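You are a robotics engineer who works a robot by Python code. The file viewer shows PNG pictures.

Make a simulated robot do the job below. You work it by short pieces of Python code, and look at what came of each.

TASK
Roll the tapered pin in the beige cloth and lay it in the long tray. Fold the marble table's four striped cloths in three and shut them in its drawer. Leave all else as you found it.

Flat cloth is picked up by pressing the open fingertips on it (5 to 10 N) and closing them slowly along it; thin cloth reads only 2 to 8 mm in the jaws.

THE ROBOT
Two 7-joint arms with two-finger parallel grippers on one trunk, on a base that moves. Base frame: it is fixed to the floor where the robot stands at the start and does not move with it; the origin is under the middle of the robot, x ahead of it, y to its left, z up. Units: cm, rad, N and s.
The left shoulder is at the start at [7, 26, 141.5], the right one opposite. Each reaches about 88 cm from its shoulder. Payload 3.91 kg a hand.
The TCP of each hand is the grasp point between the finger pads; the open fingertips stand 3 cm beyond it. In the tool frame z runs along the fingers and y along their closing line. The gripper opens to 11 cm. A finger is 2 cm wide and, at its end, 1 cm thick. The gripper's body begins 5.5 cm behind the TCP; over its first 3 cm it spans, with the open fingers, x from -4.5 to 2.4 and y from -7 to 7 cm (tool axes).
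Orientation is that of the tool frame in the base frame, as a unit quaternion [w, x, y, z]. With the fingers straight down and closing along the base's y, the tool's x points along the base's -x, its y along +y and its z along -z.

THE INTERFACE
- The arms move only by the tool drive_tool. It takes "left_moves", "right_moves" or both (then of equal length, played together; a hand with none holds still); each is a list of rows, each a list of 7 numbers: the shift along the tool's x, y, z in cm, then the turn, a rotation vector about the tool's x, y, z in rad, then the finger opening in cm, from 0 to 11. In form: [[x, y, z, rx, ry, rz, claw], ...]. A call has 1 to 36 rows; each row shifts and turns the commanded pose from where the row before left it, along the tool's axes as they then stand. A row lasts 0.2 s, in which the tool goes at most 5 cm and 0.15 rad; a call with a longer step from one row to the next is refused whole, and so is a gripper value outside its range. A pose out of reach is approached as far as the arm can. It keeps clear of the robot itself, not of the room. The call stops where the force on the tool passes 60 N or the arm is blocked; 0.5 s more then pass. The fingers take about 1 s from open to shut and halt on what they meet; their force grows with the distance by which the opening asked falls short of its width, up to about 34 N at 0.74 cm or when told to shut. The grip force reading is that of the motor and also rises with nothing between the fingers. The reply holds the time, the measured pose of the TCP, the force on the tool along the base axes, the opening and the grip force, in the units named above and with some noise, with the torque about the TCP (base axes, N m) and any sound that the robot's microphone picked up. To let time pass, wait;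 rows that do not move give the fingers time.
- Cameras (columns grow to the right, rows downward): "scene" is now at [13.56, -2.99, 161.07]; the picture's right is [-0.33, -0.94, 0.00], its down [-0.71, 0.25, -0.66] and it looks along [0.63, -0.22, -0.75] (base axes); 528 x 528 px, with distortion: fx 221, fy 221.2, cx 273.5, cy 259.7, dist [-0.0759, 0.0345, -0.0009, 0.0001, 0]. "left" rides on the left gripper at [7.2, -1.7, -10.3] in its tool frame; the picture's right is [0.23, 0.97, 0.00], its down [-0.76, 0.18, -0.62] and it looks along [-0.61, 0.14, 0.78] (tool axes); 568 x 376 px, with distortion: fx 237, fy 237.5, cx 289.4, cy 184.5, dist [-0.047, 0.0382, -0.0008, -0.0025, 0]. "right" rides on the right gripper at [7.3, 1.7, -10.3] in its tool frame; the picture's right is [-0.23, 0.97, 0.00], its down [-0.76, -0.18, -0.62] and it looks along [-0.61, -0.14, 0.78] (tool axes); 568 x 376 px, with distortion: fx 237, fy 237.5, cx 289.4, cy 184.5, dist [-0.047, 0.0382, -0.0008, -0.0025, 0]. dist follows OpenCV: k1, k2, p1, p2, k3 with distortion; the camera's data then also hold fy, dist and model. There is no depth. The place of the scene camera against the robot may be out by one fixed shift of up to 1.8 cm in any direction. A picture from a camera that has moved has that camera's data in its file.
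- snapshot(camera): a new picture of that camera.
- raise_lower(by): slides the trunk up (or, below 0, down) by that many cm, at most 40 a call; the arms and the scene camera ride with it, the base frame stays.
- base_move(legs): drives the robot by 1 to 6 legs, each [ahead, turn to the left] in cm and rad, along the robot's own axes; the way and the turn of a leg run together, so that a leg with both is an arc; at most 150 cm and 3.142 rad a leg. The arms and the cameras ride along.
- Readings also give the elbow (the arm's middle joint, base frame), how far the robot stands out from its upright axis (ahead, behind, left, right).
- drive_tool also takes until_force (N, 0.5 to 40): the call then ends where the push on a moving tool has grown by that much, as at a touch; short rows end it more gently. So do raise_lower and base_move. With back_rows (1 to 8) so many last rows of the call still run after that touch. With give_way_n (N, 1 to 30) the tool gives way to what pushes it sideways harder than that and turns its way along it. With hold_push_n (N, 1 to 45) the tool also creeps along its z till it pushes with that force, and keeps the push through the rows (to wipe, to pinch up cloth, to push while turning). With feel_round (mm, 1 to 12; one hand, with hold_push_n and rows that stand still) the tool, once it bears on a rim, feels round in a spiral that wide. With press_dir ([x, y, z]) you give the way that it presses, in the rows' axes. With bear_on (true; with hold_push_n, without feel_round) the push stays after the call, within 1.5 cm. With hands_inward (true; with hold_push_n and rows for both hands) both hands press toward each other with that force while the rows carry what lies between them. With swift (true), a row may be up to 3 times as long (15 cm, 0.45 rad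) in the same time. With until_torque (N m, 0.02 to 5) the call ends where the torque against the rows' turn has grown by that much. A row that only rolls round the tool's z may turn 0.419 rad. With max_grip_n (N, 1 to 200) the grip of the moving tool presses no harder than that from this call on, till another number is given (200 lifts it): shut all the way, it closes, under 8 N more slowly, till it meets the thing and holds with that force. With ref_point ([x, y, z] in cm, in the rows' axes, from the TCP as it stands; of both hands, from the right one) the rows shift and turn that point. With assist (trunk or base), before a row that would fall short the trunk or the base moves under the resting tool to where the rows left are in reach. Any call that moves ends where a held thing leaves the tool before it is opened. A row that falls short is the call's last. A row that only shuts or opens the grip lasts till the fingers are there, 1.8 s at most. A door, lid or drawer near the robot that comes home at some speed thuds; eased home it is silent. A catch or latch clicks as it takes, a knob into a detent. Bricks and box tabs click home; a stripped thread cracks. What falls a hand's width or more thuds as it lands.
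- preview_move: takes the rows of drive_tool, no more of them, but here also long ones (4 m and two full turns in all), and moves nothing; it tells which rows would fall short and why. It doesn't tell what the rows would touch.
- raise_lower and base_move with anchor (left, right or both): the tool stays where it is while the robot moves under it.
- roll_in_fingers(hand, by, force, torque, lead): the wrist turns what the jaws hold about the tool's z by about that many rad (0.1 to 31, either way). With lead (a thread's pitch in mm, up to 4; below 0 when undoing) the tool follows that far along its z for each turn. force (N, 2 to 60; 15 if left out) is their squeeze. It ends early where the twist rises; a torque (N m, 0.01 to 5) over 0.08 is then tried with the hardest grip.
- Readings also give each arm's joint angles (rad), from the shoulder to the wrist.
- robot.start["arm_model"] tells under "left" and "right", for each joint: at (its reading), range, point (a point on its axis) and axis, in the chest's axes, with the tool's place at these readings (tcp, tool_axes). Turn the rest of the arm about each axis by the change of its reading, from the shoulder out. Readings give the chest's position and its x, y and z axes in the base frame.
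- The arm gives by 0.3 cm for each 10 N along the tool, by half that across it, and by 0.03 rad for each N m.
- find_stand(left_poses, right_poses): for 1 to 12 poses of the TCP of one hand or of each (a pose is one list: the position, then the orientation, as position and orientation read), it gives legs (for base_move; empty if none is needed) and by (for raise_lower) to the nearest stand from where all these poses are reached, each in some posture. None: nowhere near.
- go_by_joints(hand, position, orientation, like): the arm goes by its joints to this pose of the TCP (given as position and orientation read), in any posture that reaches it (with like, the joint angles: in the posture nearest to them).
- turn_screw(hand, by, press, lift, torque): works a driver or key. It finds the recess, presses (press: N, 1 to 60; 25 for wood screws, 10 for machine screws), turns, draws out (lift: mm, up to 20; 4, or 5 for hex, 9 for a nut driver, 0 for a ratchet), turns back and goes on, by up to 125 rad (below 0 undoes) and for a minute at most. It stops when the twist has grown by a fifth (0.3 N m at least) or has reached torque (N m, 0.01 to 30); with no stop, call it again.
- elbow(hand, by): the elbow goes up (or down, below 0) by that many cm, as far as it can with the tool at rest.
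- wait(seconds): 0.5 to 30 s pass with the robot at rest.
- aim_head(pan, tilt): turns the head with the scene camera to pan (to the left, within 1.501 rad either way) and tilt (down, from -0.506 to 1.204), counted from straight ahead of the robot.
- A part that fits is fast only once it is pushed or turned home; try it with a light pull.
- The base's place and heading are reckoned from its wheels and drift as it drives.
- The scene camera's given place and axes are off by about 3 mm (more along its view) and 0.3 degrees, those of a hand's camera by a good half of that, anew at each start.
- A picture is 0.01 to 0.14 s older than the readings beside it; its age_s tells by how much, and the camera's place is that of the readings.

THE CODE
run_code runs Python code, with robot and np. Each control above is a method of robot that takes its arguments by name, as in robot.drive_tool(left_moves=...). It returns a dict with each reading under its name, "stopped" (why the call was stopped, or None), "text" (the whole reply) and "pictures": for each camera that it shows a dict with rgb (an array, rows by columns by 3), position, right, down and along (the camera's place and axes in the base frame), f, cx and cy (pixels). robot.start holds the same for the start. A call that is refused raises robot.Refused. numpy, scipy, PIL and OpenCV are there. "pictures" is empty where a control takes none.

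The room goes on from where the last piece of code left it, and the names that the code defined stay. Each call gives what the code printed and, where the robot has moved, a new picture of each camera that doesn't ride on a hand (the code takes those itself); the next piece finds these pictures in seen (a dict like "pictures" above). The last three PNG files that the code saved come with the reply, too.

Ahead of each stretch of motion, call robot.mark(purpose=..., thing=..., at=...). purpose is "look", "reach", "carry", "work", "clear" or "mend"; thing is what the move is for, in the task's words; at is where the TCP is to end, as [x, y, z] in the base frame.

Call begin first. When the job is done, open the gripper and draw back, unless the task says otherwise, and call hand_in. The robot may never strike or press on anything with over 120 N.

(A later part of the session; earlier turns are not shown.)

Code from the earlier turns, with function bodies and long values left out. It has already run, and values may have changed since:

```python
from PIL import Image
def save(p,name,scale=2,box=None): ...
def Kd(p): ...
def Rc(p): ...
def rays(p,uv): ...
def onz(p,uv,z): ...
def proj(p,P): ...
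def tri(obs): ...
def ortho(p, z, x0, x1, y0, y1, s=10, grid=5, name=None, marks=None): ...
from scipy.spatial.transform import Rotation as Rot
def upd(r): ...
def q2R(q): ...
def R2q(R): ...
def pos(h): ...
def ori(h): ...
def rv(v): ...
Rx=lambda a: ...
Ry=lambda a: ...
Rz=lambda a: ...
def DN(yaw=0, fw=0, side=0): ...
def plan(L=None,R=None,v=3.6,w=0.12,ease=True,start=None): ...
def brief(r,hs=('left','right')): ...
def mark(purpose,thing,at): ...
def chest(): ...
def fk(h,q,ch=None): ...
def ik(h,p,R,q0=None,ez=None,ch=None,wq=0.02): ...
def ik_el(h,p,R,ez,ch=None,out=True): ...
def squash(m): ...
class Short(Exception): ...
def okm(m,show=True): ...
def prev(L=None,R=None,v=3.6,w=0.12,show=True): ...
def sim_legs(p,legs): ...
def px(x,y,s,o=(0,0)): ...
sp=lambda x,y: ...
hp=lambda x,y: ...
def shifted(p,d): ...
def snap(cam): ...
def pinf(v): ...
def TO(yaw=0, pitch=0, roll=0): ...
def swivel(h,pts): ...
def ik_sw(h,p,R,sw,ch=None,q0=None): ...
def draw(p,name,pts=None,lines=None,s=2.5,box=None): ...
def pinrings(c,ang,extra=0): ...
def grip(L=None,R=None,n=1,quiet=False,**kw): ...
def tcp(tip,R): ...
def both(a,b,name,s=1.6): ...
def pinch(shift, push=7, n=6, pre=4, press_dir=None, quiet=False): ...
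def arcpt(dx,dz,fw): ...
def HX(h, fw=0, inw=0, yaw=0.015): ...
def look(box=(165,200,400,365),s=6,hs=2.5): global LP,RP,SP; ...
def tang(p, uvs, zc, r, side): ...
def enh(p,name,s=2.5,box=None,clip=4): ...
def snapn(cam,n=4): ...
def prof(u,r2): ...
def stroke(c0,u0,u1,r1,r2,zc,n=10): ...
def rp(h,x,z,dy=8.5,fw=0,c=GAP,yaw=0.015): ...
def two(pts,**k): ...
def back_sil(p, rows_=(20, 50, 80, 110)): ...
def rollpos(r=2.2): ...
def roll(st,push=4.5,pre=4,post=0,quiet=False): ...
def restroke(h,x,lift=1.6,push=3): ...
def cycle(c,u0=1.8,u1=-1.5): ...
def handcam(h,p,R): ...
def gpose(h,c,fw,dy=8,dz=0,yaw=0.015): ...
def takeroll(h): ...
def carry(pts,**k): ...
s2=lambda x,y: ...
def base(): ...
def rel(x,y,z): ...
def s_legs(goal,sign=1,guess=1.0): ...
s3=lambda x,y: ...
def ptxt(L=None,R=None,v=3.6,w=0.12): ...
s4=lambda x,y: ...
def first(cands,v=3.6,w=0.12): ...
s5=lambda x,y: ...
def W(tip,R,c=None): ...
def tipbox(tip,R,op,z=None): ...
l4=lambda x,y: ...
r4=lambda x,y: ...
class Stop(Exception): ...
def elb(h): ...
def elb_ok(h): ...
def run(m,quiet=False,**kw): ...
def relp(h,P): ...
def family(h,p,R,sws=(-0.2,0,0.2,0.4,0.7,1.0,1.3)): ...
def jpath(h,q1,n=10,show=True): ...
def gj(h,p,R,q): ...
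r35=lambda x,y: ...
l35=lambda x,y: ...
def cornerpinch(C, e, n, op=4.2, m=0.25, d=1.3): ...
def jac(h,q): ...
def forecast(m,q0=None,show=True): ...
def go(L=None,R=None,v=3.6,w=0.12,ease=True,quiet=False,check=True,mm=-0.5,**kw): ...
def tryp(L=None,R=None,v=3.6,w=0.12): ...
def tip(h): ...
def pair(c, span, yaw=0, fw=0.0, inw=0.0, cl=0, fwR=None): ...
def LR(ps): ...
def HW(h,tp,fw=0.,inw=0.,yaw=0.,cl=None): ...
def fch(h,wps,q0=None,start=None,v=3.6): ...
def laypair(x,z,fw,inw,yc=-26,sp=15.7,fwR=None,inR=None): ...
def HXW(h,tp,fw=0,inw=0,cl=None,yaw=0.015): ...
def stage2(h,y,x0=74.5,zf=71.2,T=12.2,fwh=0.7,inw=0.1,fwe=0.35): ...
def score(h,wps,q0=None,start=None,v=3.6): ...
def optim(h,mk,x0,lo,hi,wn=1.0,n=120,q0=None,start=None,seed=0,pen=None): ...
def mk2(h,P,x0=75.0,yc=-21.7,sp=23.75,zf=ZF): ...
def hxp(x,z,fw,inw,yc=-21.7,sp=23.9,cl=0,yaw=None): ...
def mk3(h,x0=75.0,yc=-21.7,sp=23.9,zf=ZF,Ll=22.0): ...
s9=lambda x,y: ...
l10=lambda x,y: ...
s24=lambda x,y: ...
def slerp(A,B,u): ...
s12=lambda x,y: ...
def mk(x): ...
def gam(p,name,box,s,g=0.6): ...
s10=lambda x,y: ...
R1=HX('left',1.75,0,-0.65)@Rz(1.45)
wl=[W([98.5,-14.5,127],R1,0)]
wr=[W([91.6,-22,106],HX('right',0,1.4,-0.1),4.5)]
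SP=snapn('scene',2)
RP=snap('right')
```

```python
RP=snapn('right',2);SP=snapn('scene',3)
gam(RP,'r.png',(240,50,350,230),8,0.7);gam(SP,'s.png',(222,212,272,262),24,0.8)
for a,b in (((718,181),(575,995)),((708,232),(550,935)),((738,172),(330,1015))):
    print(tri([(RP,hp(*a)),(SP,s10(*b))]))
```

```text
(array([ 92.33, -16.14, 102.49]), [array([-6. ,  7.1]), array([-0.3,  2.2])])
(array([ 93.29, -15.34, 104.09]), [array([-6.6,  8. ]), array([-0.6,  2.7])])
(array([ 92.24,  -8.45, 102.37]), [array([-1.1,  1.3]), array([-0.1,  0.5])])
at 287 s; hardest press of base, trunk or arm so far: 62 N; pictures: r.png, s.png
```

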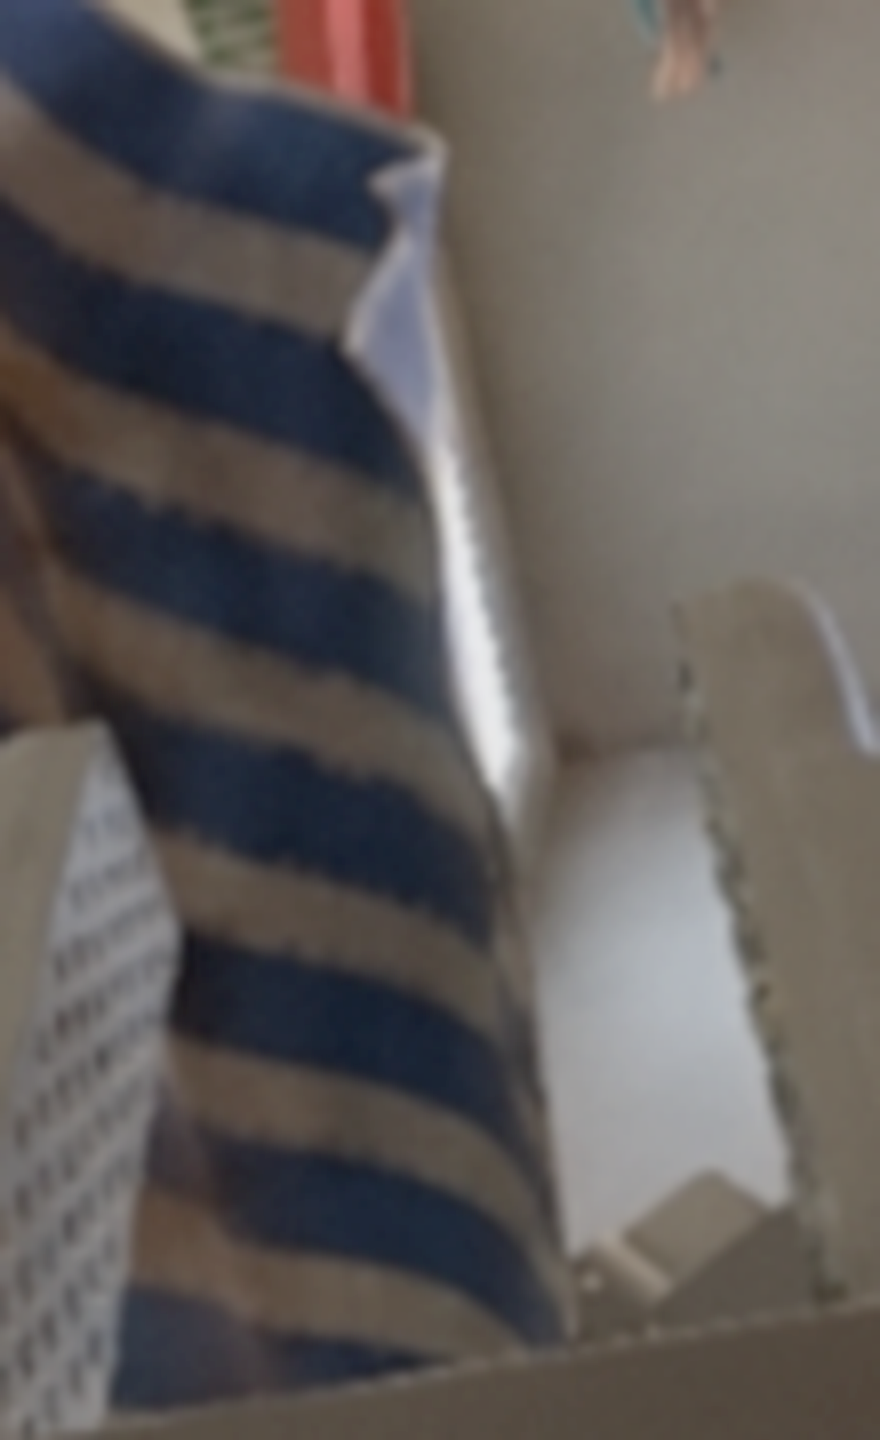

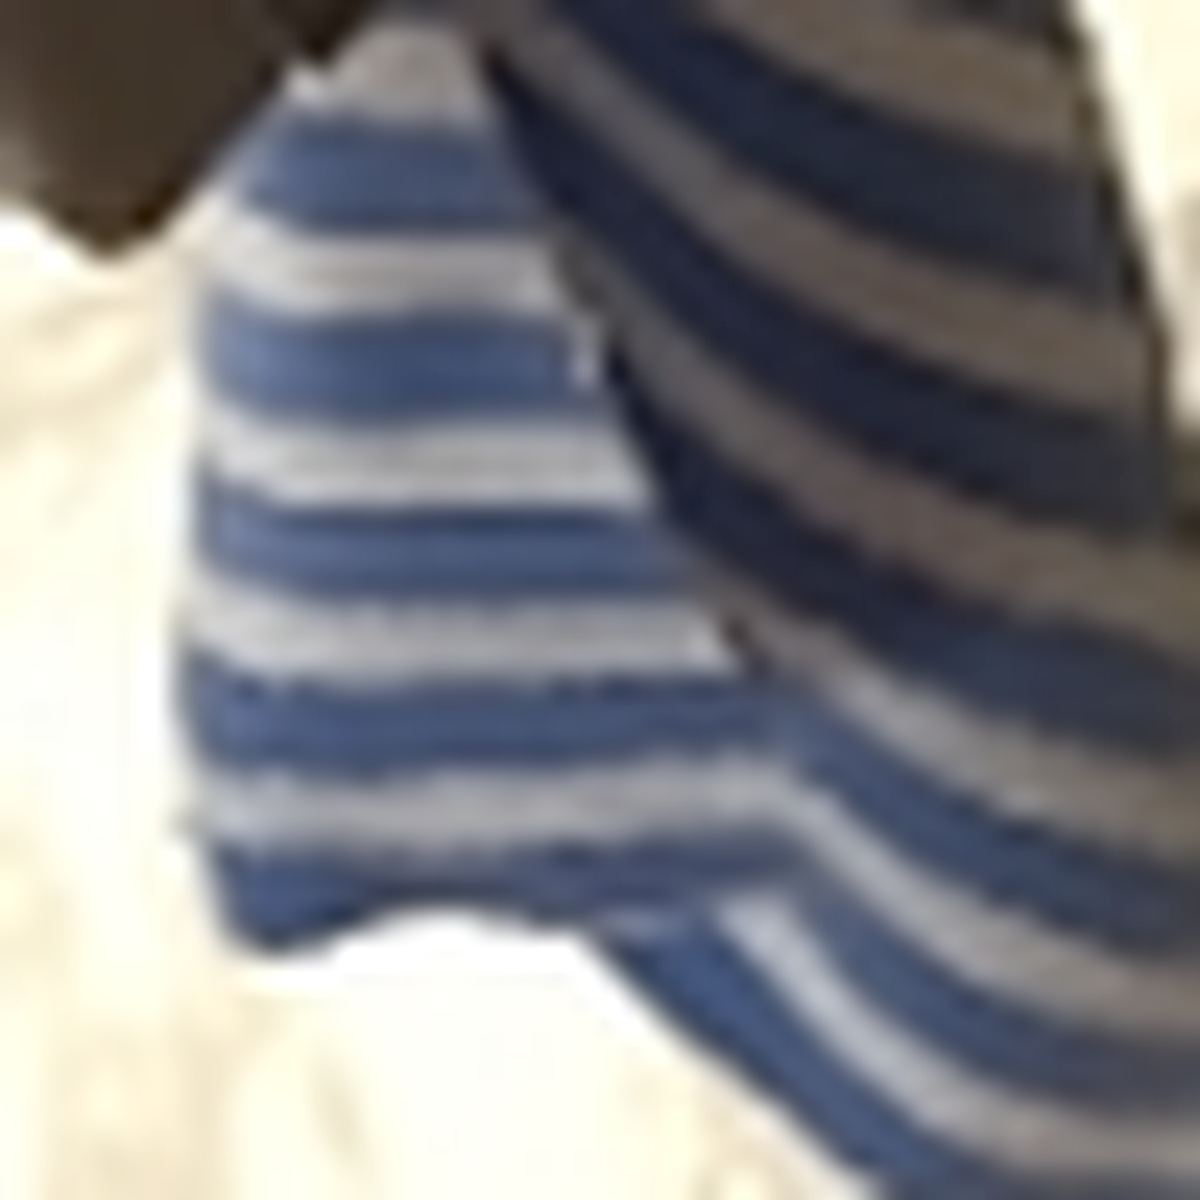

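```python
r8=lambda x,y:px(x,y,8,(240,50));s24=lambda x,y:px(x,y,24,(222,212))
D,e=tri([(RP,r8(345,345)),(SP,s24(815,885))]);print('D',D,e)
print('e1',tri([(RP,r8(410,240)),(SP,s24(620,930))]));print('e2',tri([(RP,r8(370,182)),(SP,s24(440,905))]));print('s1',tri([(RP,r8(425,465)),(SP,s24(790,760))]))
print(tip('right'),ori('right').T@(D-tip('right')),tip('left'),base())
```

```text
D [ 92.56 -15.81 103.58] [array([-0.6,  0.7]), array([-0. ,  0.2])]
e1 (array([ 92.15, -13.22, 102.98]), [array([-1.2,  1.4]), array([-0.1,  0.5])])
e2 (array([ 92.91, -10.72, 102.43]), [array([-1.3,  1.5]), array([-0.1,  0.6])])
s1 (array([ 92.56, -15.47, 105.33]), [array([-5.1,  5.9]), array([-0.5,  2.1])])
[ 91.64 -21.96 105.98] [ 1.26 -0.28  6.55] [ 98.49 -14.48 127.01] [ 38.99 -21.73   0.  ]
at 287 s; hardest press of base, trunk or arm so far: 62 N; pictures: none, as the robot has not moved
```

```python
Rr=HX('right',0,1.4,-0.05);Pg=np.array([92.2,-13.5,104.4])
wr=[W(Pg-Rr[:,2]*4,Rr,4.0),W(Pg,Rr,3.2)]
mark('reach','blue striped cloth',wr[-1][0])
go(R=wr,v=2,quiet=True)
RP=snap('right');gam(RP,'r0.png',(110,0,460,240),3.5,0.7)
grip(R=0)
SP=snapn('scene',2);RP=snap('right');gam(SP,'s.png',(200,150,320,290),10);gam(RP,'r.png',(110,0,460,240),3.5,0.7)
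```

```text
t 289.0 stopped=None
 r p=[92.06, -16.42, 104.9] F=[2.0, 1.2, 1.0] open=0.20 g=34.1 elb=[75.3, -58.9, 120.4] j=[0.949, 0.368, -1.56, 1.335, -0.134, 0.464, 0.885]
  >> right joints allow a turn about the tool's z of: [2.967, -4.538] | hardest press of base, trunk or arm so far: 62 N | stops so far: 2
at 289 s; hardest press of base, trunk or arm so far: 62 N; pictures: scene, r0.png, s.png, r.png
```

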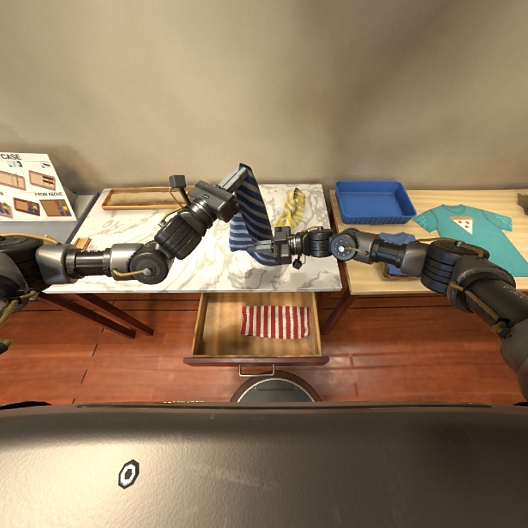

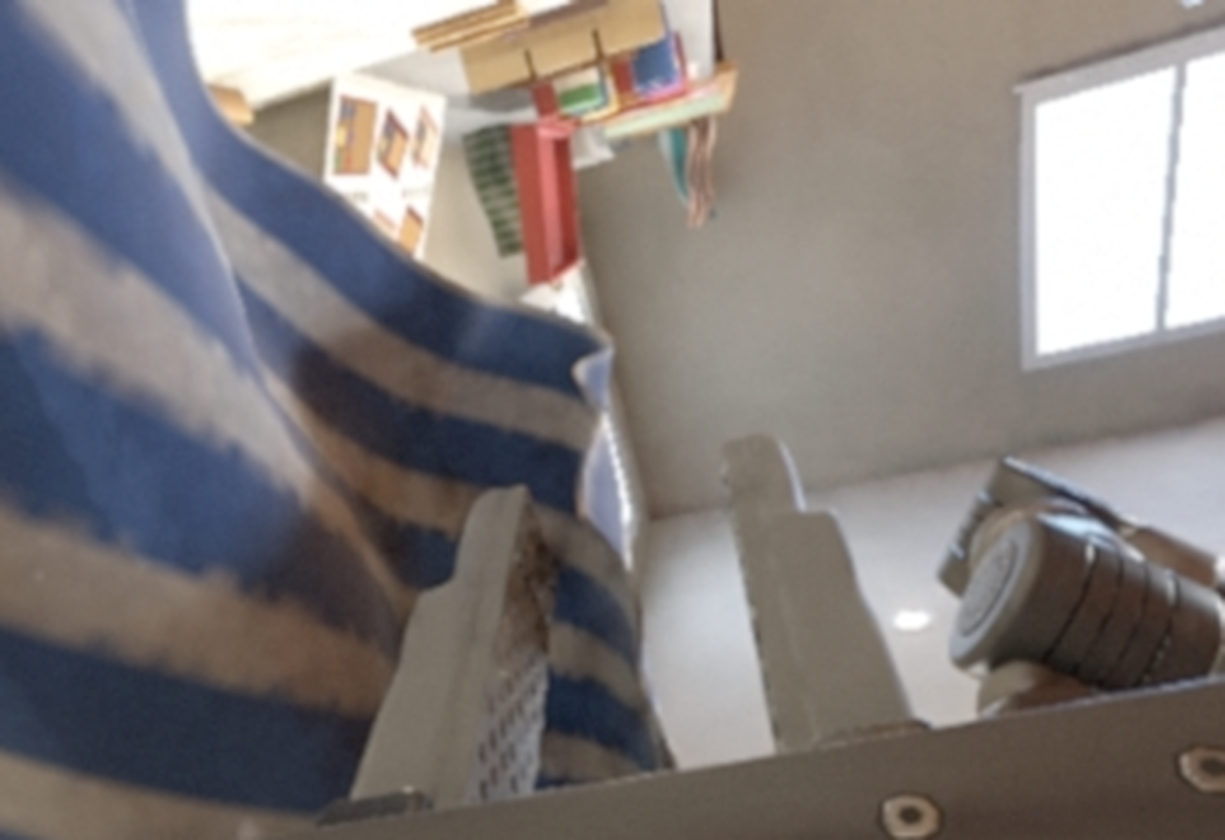

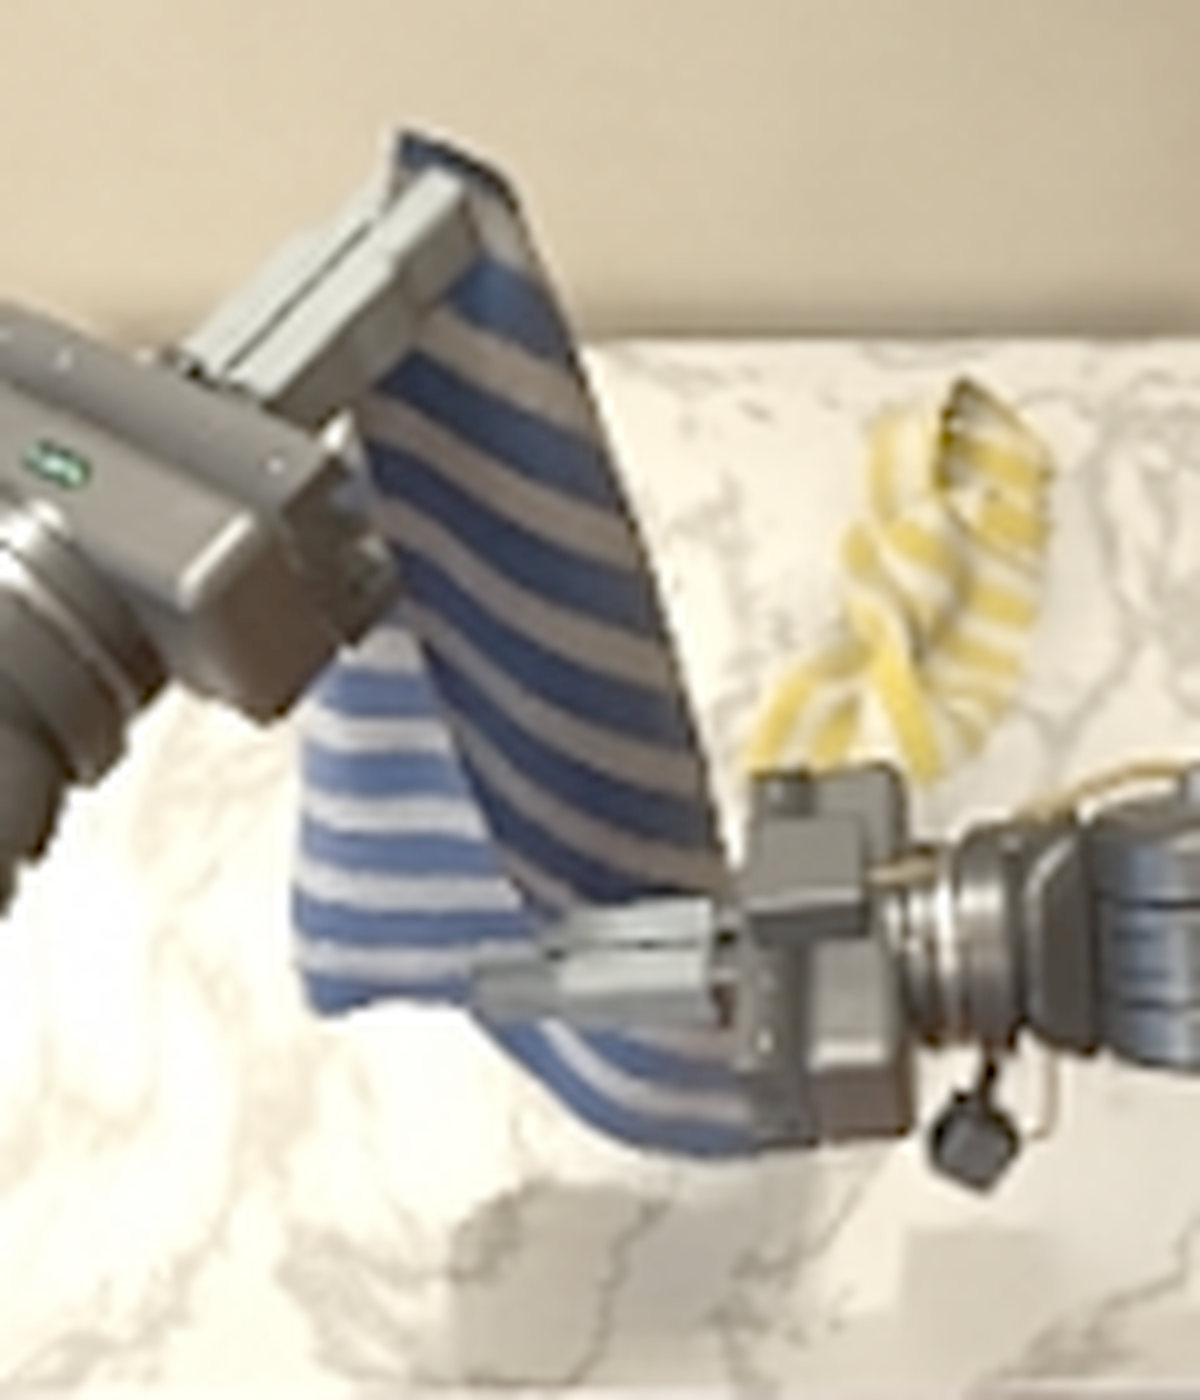

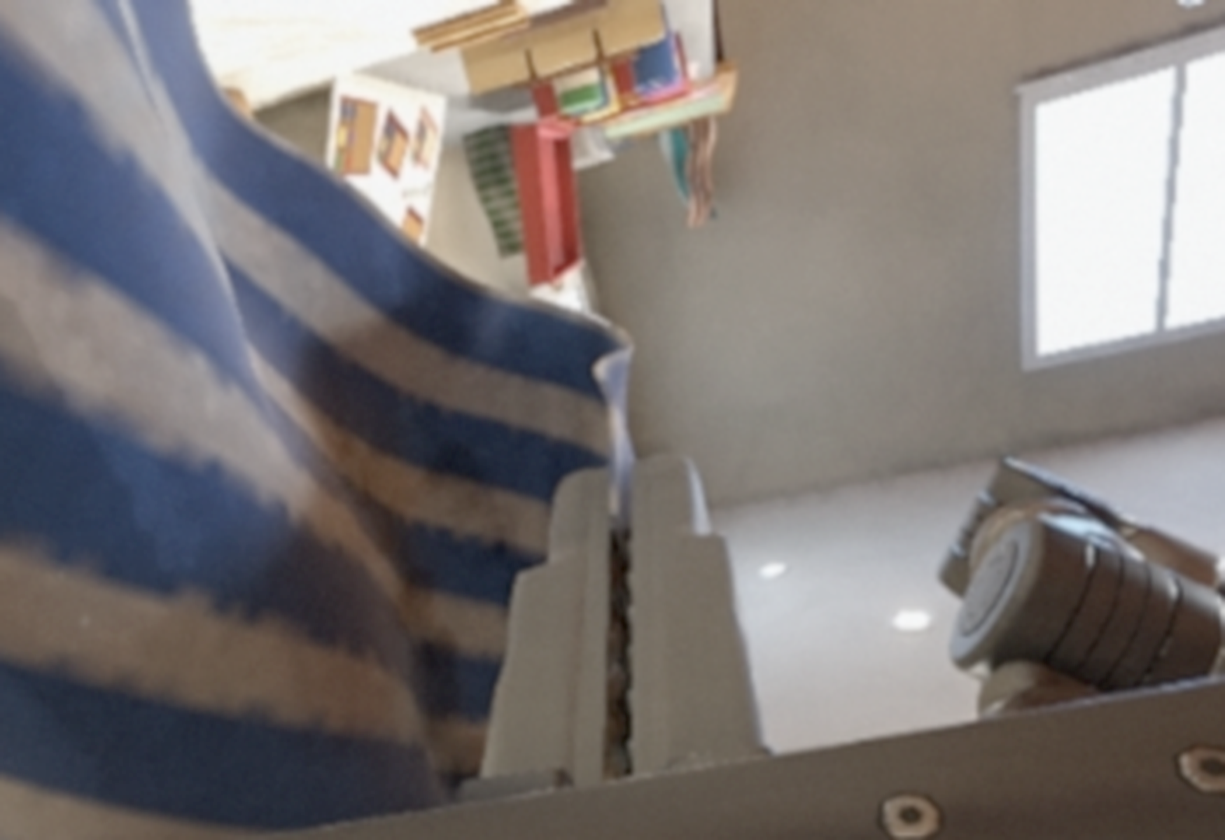

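```python
RL0,RR0=ori('left'),ori('right')
# check that the shortest turn of the left hand is the one that untwists the edge
n=RL0[:,1];a=-np.arctan2(n[1],n[0]);q1=Rot.from_rotvec([0,0,a]);Rm=q1.as_matrix()@RL0
q2=Rot.from_matrix(HX('left',0,0,0)@Rm.T);q3=Rot.from_matrix(Ry(-1.0))
print(a,q2.as_rotvec().round(2),(Rot.from_rotvec(q3.as_rotvec())*Rot.from_rotvec(q2.as_rotvec())*q1).as_quat(canonical=False).round(2))
YC=-21.7
def HXI(h,fw,ip,yaw=0.0):
    # closing along x, leaning forward by fw, then turned in the cloth's plane by ip (+ inward)
    return HX(h,fw,ip,yaw)
def mkS(h,sp):
    sg=1 if h=='left' else -1;y=YC+sg*sp/2;R0=ori(h);p1=[103,-12,125] if h=='left' else [98,-24,113]
    def mk(x):
        R2=HX(h,x[1],x[2],0)
        return [W(p1,slerp(R0,R2,x[0]),0),W([110,y,121.5],R2,0),W([117,y,120.5],HX(h,x[3],x[2],0),0),W([113,y,114.5],HX(h,x[3],x[2],0),0),W([98,y,99.5],HX(h,x[4],x[5],0),0),W([82,y,84],HX(h,x[6],x[5],0),0)]
    return mk
XS={}
for h,ip in (('left',-0.2),('right',0.05)):
    XS[h],f=optim(h,mkS(h,22.0),[.5,1.,ip,1.,.85,ip,.7],[.3,.5,-.3,.5,.4,-.3,.3],[.8,1.4,.3,1.4,1.2,.3,1.],wn=np.array([1,1,8,1,1,8,1]),n=100)
    print(f['Q'][::3].round(2));print(f['E'][::3].round(0).tolist())
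print(ptxt(mkS('left',22.)(XS['left']),mkS('right',22.)(XS['right'])))
```

```text
2.242377703983516 [-1.75  0.09 -0.1 ] [-0.53  0.47  0.34  0.62]
left x [ 0.38  1.4  -0.19  1.23  1.1  -0.16  0.85] J 5.2 marg 7.4 err 0.01 lim 0.05
[[ 1.05  0.69 -1.72  2.05  0.84 -0.44 -2.18]
 [ 0.93  0.59 -1.63  1.98  1.03 -0.52 -2.07]
 [ 0.85  0.45 -1.52  1.89  1.18 -0.64 -1.98]
 [ 0.8   0.29 -1.39  1.8   1.33 -0.77 -1.92]
 [ 0.8   0.15 -1.25  1.67  1.41 -0.91 -1.81]
 [ 0.88  0.05 -1.    1.36  0.97 -1.07 -1.45]
 [ 0.75  0.08 -1.09  1.42  1.09 -1.04 -1.46]
 [ 0.6   0.13 -1.21  1.54  1.28 -1.01 -1.55]
 [ 0.44  0.16 -1.3   1.6   1.39 -0.95 -1.57]
 [ 0.29  0.17 -1.36  1.59  1.41 -0.92 -1.52]
 [ 0.18  0.18 -1.4   1.52  1.37 -0.9  -1.4 ]]
[[33.0, 47.0, 126.0], [33.0, 44.0, 122.0], [33.0, 39.0, 118.0], [34.0, 34.0, 116.0], [34.0, 28.0, 116.0], [37.0, 25.0, 119.0], [33.0, 26.0, 115.0], [29.0, 28.0, 111.0], [23.0, 29.0, 108.0], [18.0, 29.0, 105.0], [14.0, 29.0, 104.0]]
right x [0.5  1.02 0.06 1.02 0.88 0.05 0.62] J 8.0 marg 17.3 err 0.01 lim 0.37
[[ 0.97  0.4  -1.57  1.4  -0.14  0.39  0.88]
 [ 1.13  0.54 -1.6   1.7  -0.25 -0.04  0.87]
 [ 1.3   0.58 -1.62  1.87 -0.42 -0.39  0.92]
 [ 1.48  0.55 -1.66  1.93 -0.68 -0.66  1.04]
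 [ 1.62  0.44 -1.71  1.83 -0.94 -0.84  1.14]
 [ 1.63  0.32 -1.8   1.44 -0.75 -0.77  0.86]
 [ 1.52  0.34 -1.88  1.58 -0.66 -0.93  0.89]
 [ 1.39  0.36 -1.91  1.72 -0.68 -1.09  0.98]
 [ 1.25  0.35 -1.98  1.81 -0.66 -1.21  1.04]
 [ 1.13  0.32 -2.07  1.81 -0.59 -1.24  1.06]
 [ 1.04  0.28 -2.2   1.77 -0.48 -1.23  1.08]]
[[36.0, 38.0, 121.0], [37.0, 43.0, 127.0], [39.0, 45.0, 132.0], [40.0, 44.0, 138.0], [42.0, 40.0, 143.0], [44.0, 35.0, 143.0], [43.0, 36.0, 139.0], [42.0, 37.0, 134.0], [41.0, 37.0, 129.0], [39.0, 36.0, 124.0], [38.0, 34.0, 121.0]]
33 every row is in reach
at 289 s; hardest press of base, trunk or arm so far: 62 N; pictures: scene
```

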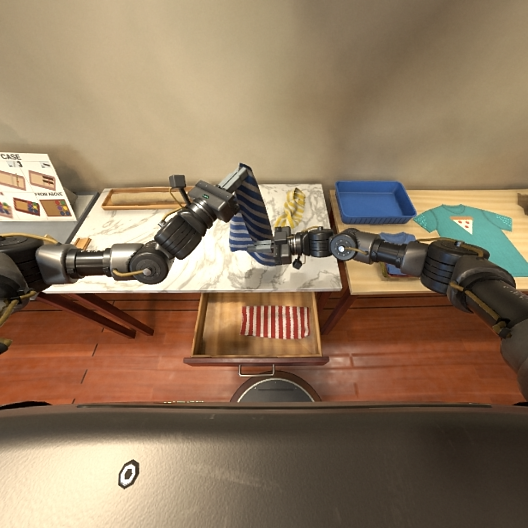

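```python
def mkL(x,sp=22.0):
    h='left';y=YC+sp/2
    return [W([102,-12,125],HX(h,x[0],0,x[1])@Rz(x[2]),0),W([110,y,121.5],HX(h,x[3],x[4],0),0),W([117,y,120.5],HX(h,x[5],x[6],0),0),W([113,y,114.5],HX(h,x[5],x[6],0),0),W([98,y,99.5],HX(h,x[7],x[6],0),0),W([82,y,84],HX(h,x[8],x[6],0),0),HXW(h,[91.5,-9.8,87],.1,0),HXW(h,[91.5,-9.8,82.2],0,0)]
for seed,x0_ in ((0,[1.1,-.6,.5,.9,0,.9,-.15,.75,.6]),):
    XL,f=optim('left',mkL,x0_,[.6,-1.2,0,.5,-.3,.5,-.3,.4,.3],[1.6,0,1.2,1.4,.3,1.4,.2,1.2,1.],wn=np.array([1,1,1,1,3,1,8,1,1]),n=120,seed=seed)
    print(f['Q'][::3].round(2));print(f['E'][::3].round(0).tolist())
```

```text
left x [ 1.1  -0.77  0.39  0.78 -0.    0.92 -0.11  0.55  0.6 ] J 5.5 marg 10.0 err 0.00 lim 0.18
[[ 1.08  0.72 -1.73  2.08  0.79 -0.47 -2.14]
 [ 1.21  0.77 -1.73  2.14  0.53 -0.67 -1.65]
 [ 1.42  0.81 -1.74  2.12  0.08 -0.69 -0.95]
 [ 1.57  0.79 -1.74  2.04 -0.28 -0.5  -0.37]
 [ 1.63  0.71 -1.73  1.99 -0.5  -0.57  0.07]
 [ 1.69  0.56 -1.73  1.92 -0.82 -0.71  0.62]
 [ 1.72  0.37 -1.71  1.7  -1.12 -0.66  1.07]
 [ 1.67  0.19 -1.78  1.27 -1.04 -0.68  1.02]
 [ 1.56  0.2  -1.83  1.42 -1.06 -0.84  1.16]
 [ 1.45  0.21 -1.82  1.53 -1.22 -0.81  1.32]
 [ 1.32  0.2  -1.85  1.62 -1.28 -0.83  1.46]
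 [ 1.11  0.16 -1.99  1.67 -1.27 -1.09  1.64]
 [ 1.02  0.14 -2.07  1.65 -1.16 -1.15  1.62]
 [ 1.22  0.22 -1.98  1.44 -0.99 -0.49  1.21]
 [ 1.16  0.11 -1.99  1.01 -0.97 -0.12  0.96]]
[[33.0, 48.0, 127.0], [34.0, 50.0, 131.0], [34.0, 51.0, 137.0], [35.0, 50.0, 141.0], [37.0, 48.0, 143.0], [40.0, 43.0, 145.0], [43.0, 37.0, 146.0], [44.0, 30.0, 145.0], [44.0, 30.0, 140.0], [44.0, 30.0, 136.0], [43.0, 30.0, 131.0], [40.0, 29.0, 123.0], [38.0, 28.0, 121.0], [41.0, 31.0, 128.0], [41.0, 27.0, 125.0]]
at 289 s; hardest press of base, trunk or arm so far: 62 N; pictures: none, as the robot has not moved
```

```python
sp=21.6
wl=[W([102,-12,126.5],HX('left',1.1,0,-.77)@Rz(.39),0),W([110,YC+sp/2,122],HX('left',.82,0,0),0),W([116.5,YC+sp/2,120.5],HX('left',.92,-.11,0),0)]
R2=HX('right',.95,.06,0)
wr=[W([98,-24,115],slerp(ori('right'),R2,.5),0),W([110,YC-sp/2,122],R2,0),W([116.5,YC-sp/2,120.5],R2,0)]
f=tryp(wl,wr,v=3)
mark('work','blue striped cloth',wr[-1][0])
go(L=wl,R=wr,v=3)
r=upd(robot.wait(seconds=1));brief(r,['left','right'])
SP=snapn('scene',2);LP=snap('left');RP=snap('right');gam(SP,'s.png',(215,140,335,260),11,0.8);save(LP,'l.png',2.5);save(RP,'r.png',2.5)
```

```text
23 every row is in reach
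  fc left margin 11.8 at [ 44.21  28.83 144.56] end [ 44.21  28.83 144.56] q [ 1.67  0.16 -1.8   1.26 -1.04 -0.71  1.05] err 0.00
  fc right margin 17.2 at [ 43.75  34.21 143.97] end [ 43.75  34.21 143.97] q [ 1.66  0.29 -1.81  1.39 -0.81 -0.68  0.91] err 0.01
t 294.5 stopped=None
 l p=[114.13, -11.2, 122.41] F=[-0.6, -1.0, -0.3] open=0.20 g=34.0 elb=[83.1, 7.2, 144.6] j=[1.67, 0.166, -1.801, 1.264, -1.042, -0.705, 1.042]
 r p=[113.96, -32.73, 122.27] F=[1.2, 0.2, -0.2] open=0.20 g=34.1 elb=[82.7, -55.8, 144.5] j=[1.674, 0.284, -1.841, 1.4, -0.806, -0.668, 0.939]
  >> left joints allow a turn about the tool's z of: [4.538, -5.236] | right joints allow a turn about the tool's z of: [5.061, -4.363] | hardest press of base, trunk or arm so far: 62 N | stops so far: 2
t 295.9 stopped=None
 l p=[114.14, -11.21, 122.39] F=[-0.6, -0.6, -0.1] open=0.20 g=34.0 elb=[83.1, 7.3, 144.5] j=[1.67, 0.168, -1.801, 1.265, -1.04, -0.709, 1.042]
 r p=[114.0, -32.73, 122.31] F=[1.1, 0.0, -0.4] open=0.20 g=33.6 elb=[82.7, -55.8, 144.5] j=[1.674, 0.284, -1.84, 1.4, -0.806, -0.667, 0.937]
  >> hardest press of base, trunk or arm so far: 62 N | stops so far: 2
at 298 s; hardest press of base, trunk or arm so far: 62 N; pictures: scene, s.png, l.png, r.png
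```

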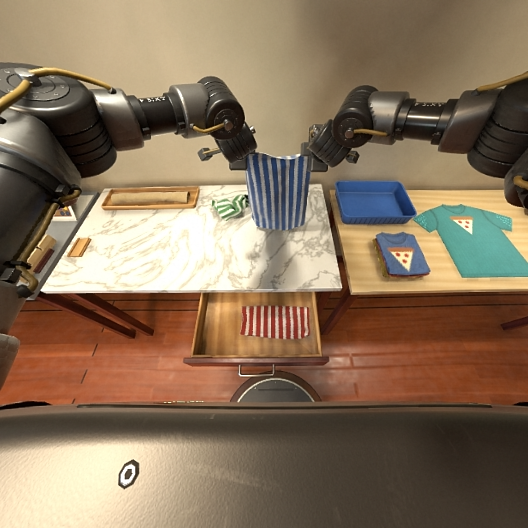

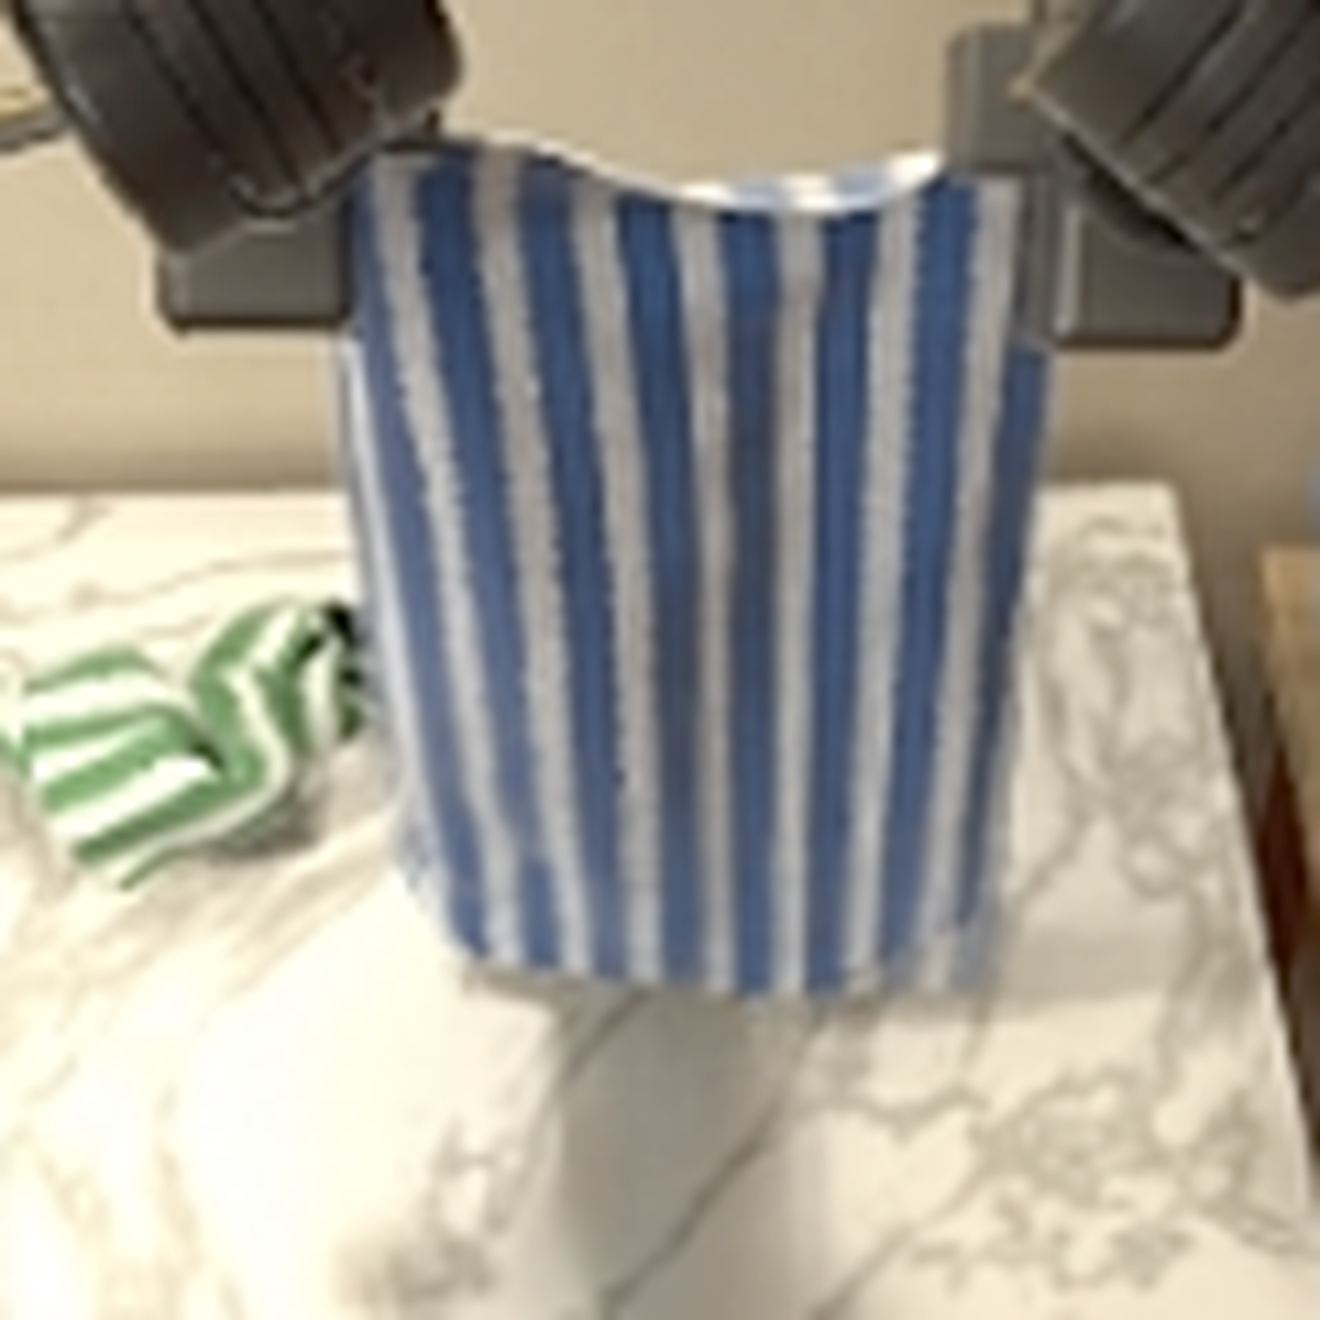

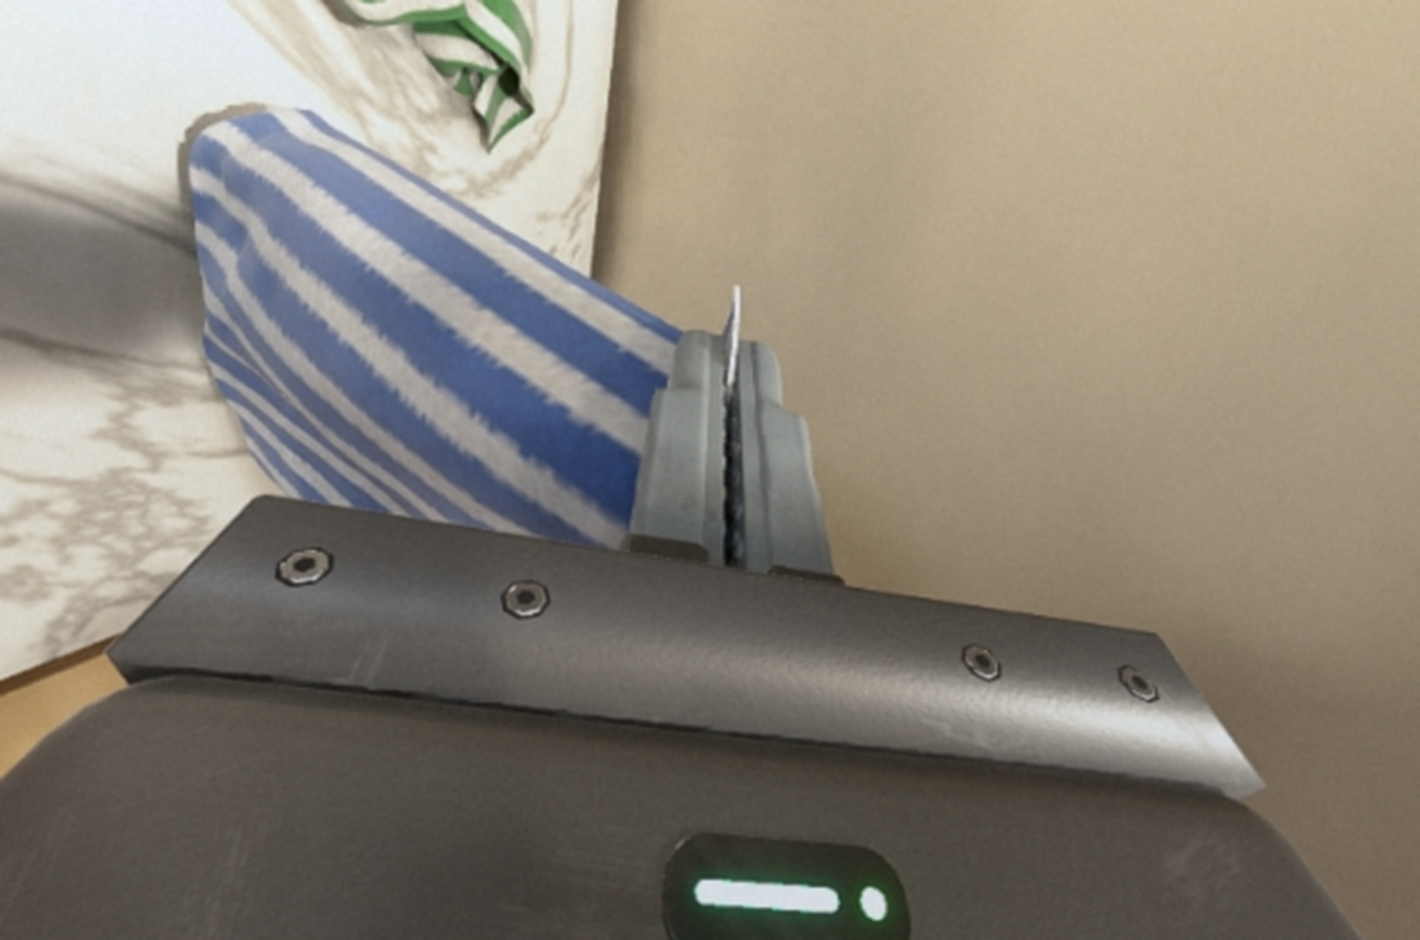

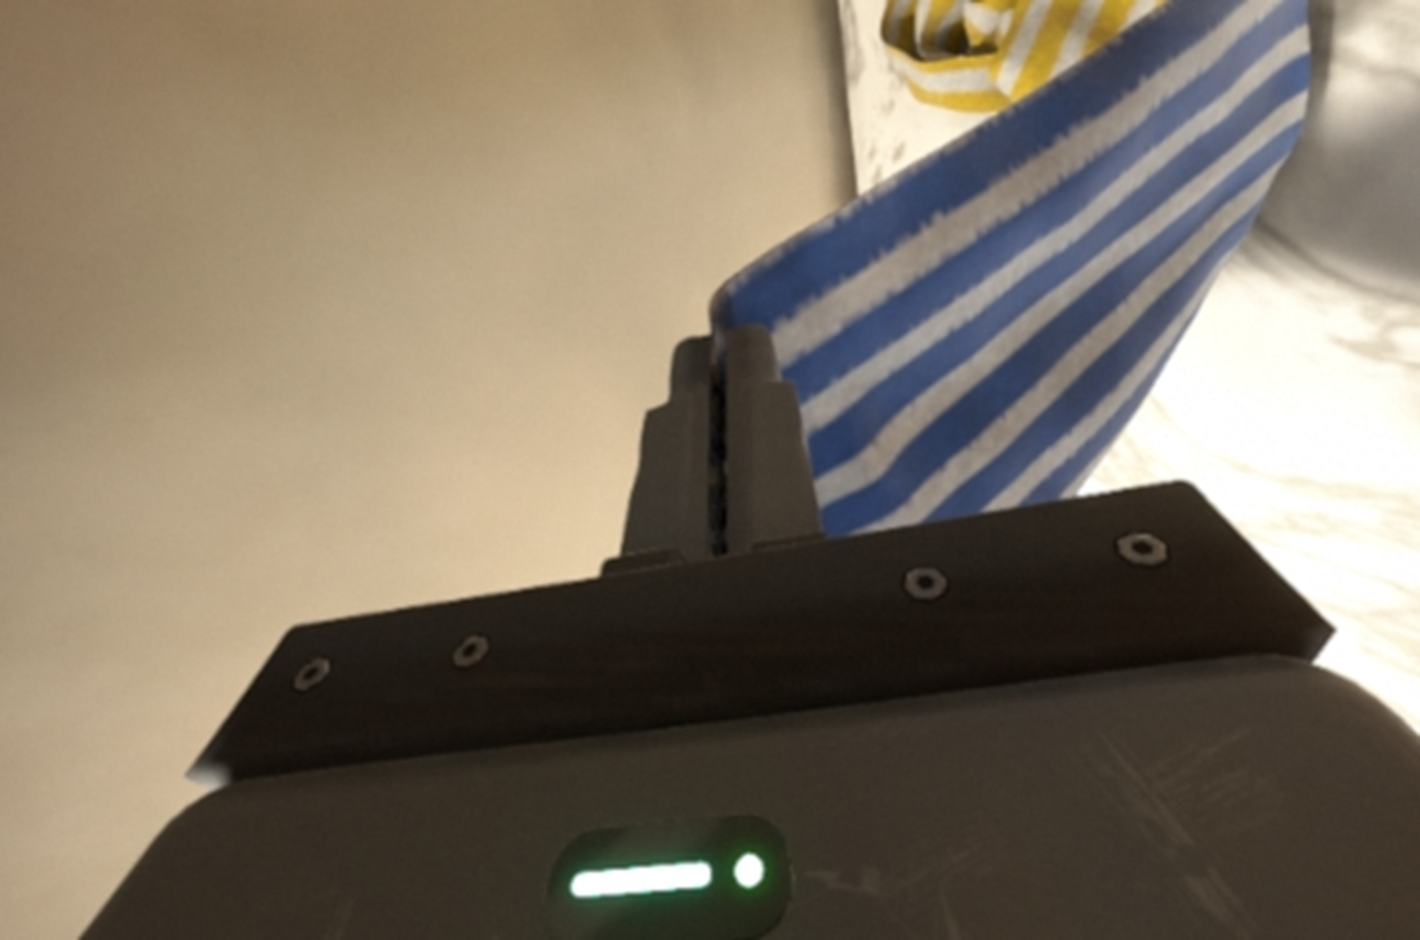

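```python
SP=snap('scene');LP=snap('left');gam(SP,'s.png',(240,200,320,245),16,0.8);save(LP,'l.png',6,(50,20,200,200))
s11=lambda x,y:px(x,y,11,(215,140))
print(tri([(LP,hp(222,128)),(SP,s11(505,962))]));print(tri([(LP,hp(192,176)),(SP,s11(580,975))]))
print(onz(SP,[s11(410,880),s11(505,962),s11(650,985),s11(790,995),s11(975,940)],86).round(1))
```

```text
(array([121.04, -14.51,  80.48]), [array([4.7, 5.8]), array([-1.4,  0.9])])
(array([118.94, -17.42,  81.7 ]), [array([7.8, 8.7]), array([-2.3,  1.5])])
[[121.2 -11.6  86. ]
 [116.8 -15.6  86. ]
 [115.6 -21.4  86. ]
 [115.1 -26.9  86. ]
 [118.  -34.5  86. ]]
at 298 s; hardest press of base, trunk or arm so far: 62 N; pictures: s.png, l.png
```

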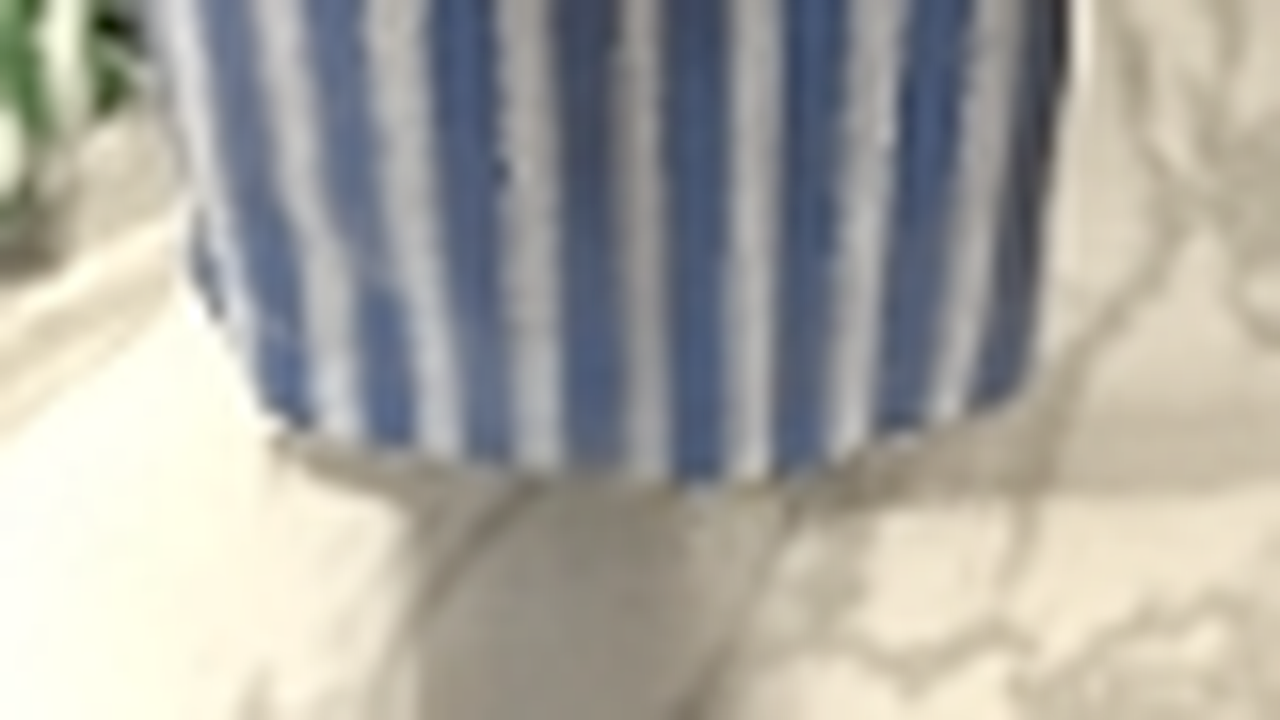

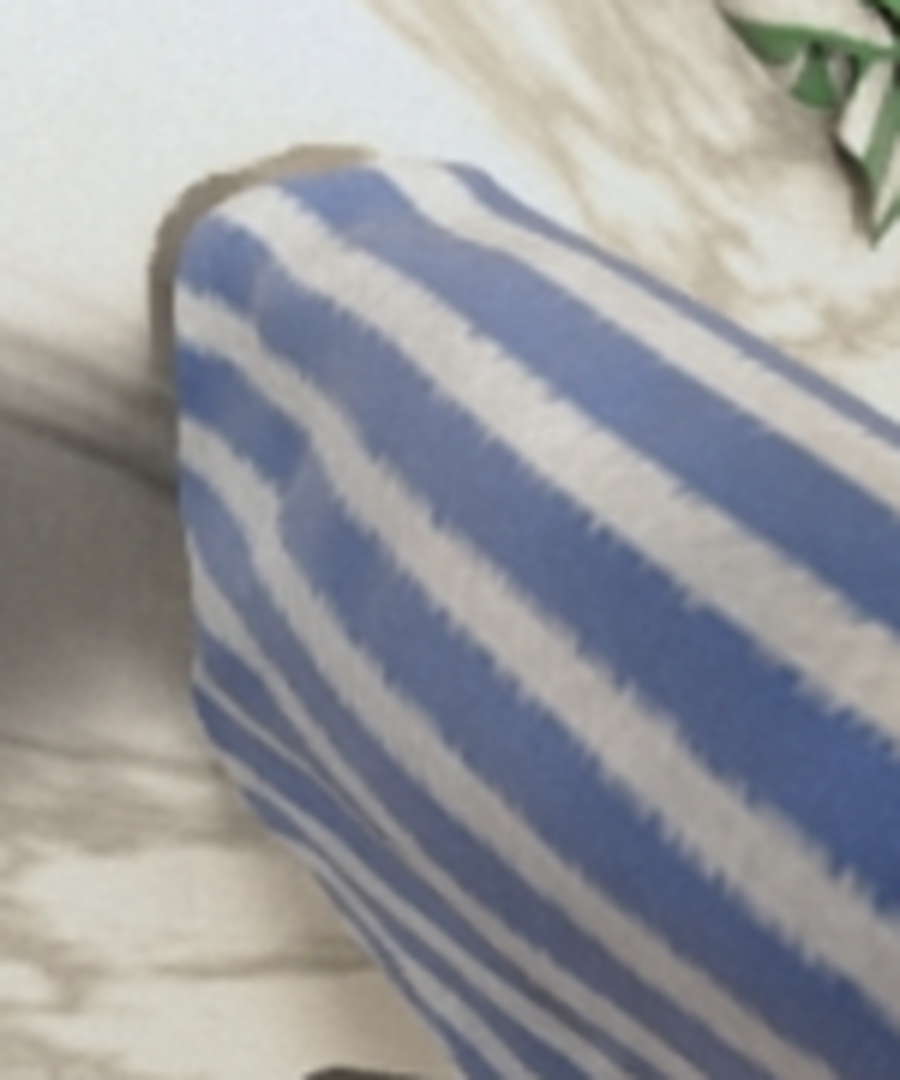

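```python
l6=lambda x,y:px(x,y,6,(50,20));s16=lambda x,y:px(x,y,16,(240,200))
for a,b in (((245,197),(340,437)),((177,318),(445,458)),((182,440),(540,467)),((455,162),(205,300))): print(tri([(LP,l6(*a)),(SP,s16(*b))]))
print(tip('left'),tip('right'))
```

```text
(array([121.27, -14.68,  80.35]), [array([4.4, 5.5]), array([-1.4,  0.8])])
(array([119.1 , -17.6 ,  81.64]), [array([6.7, 7.4]), array([-2. ,  1.3])])
(array([118.54, -20.39,  81.86]), [array([6.5, 6.4]), array([-1.8,  1.4])])
(array([123.84, -11.73,  84.23]), [array([-1.6, -2. ]), array([ 0.5, -0.4])])
[116.51 -10.89 120.58] [116.43 -32.55 120.57]
at 298 s; hardest press of base, trunk or arm so far: 62 N; pictures: none, as the robot has not moved
```

```python
ims=[];PS=[]
for i in range(6):
    p=snap('left');PS.append(p);ims.append(np.array(Image.fromarray(p['rgb']).crop((50,20,170,200)).resize((360,540),Image.LANCZOS)))
Image.fromarray(np.vstack([np.hstack(ims[:3]),np.hstack(ims[3:])])).save('l.png')
SP=snap('scene');gam(SP,'s.png',(240,200,320,245),16,0.8)
```

```text
at 298 s; hardest press of base, trunk or arm so far: 62 N; pictures: l.png, s.png
```

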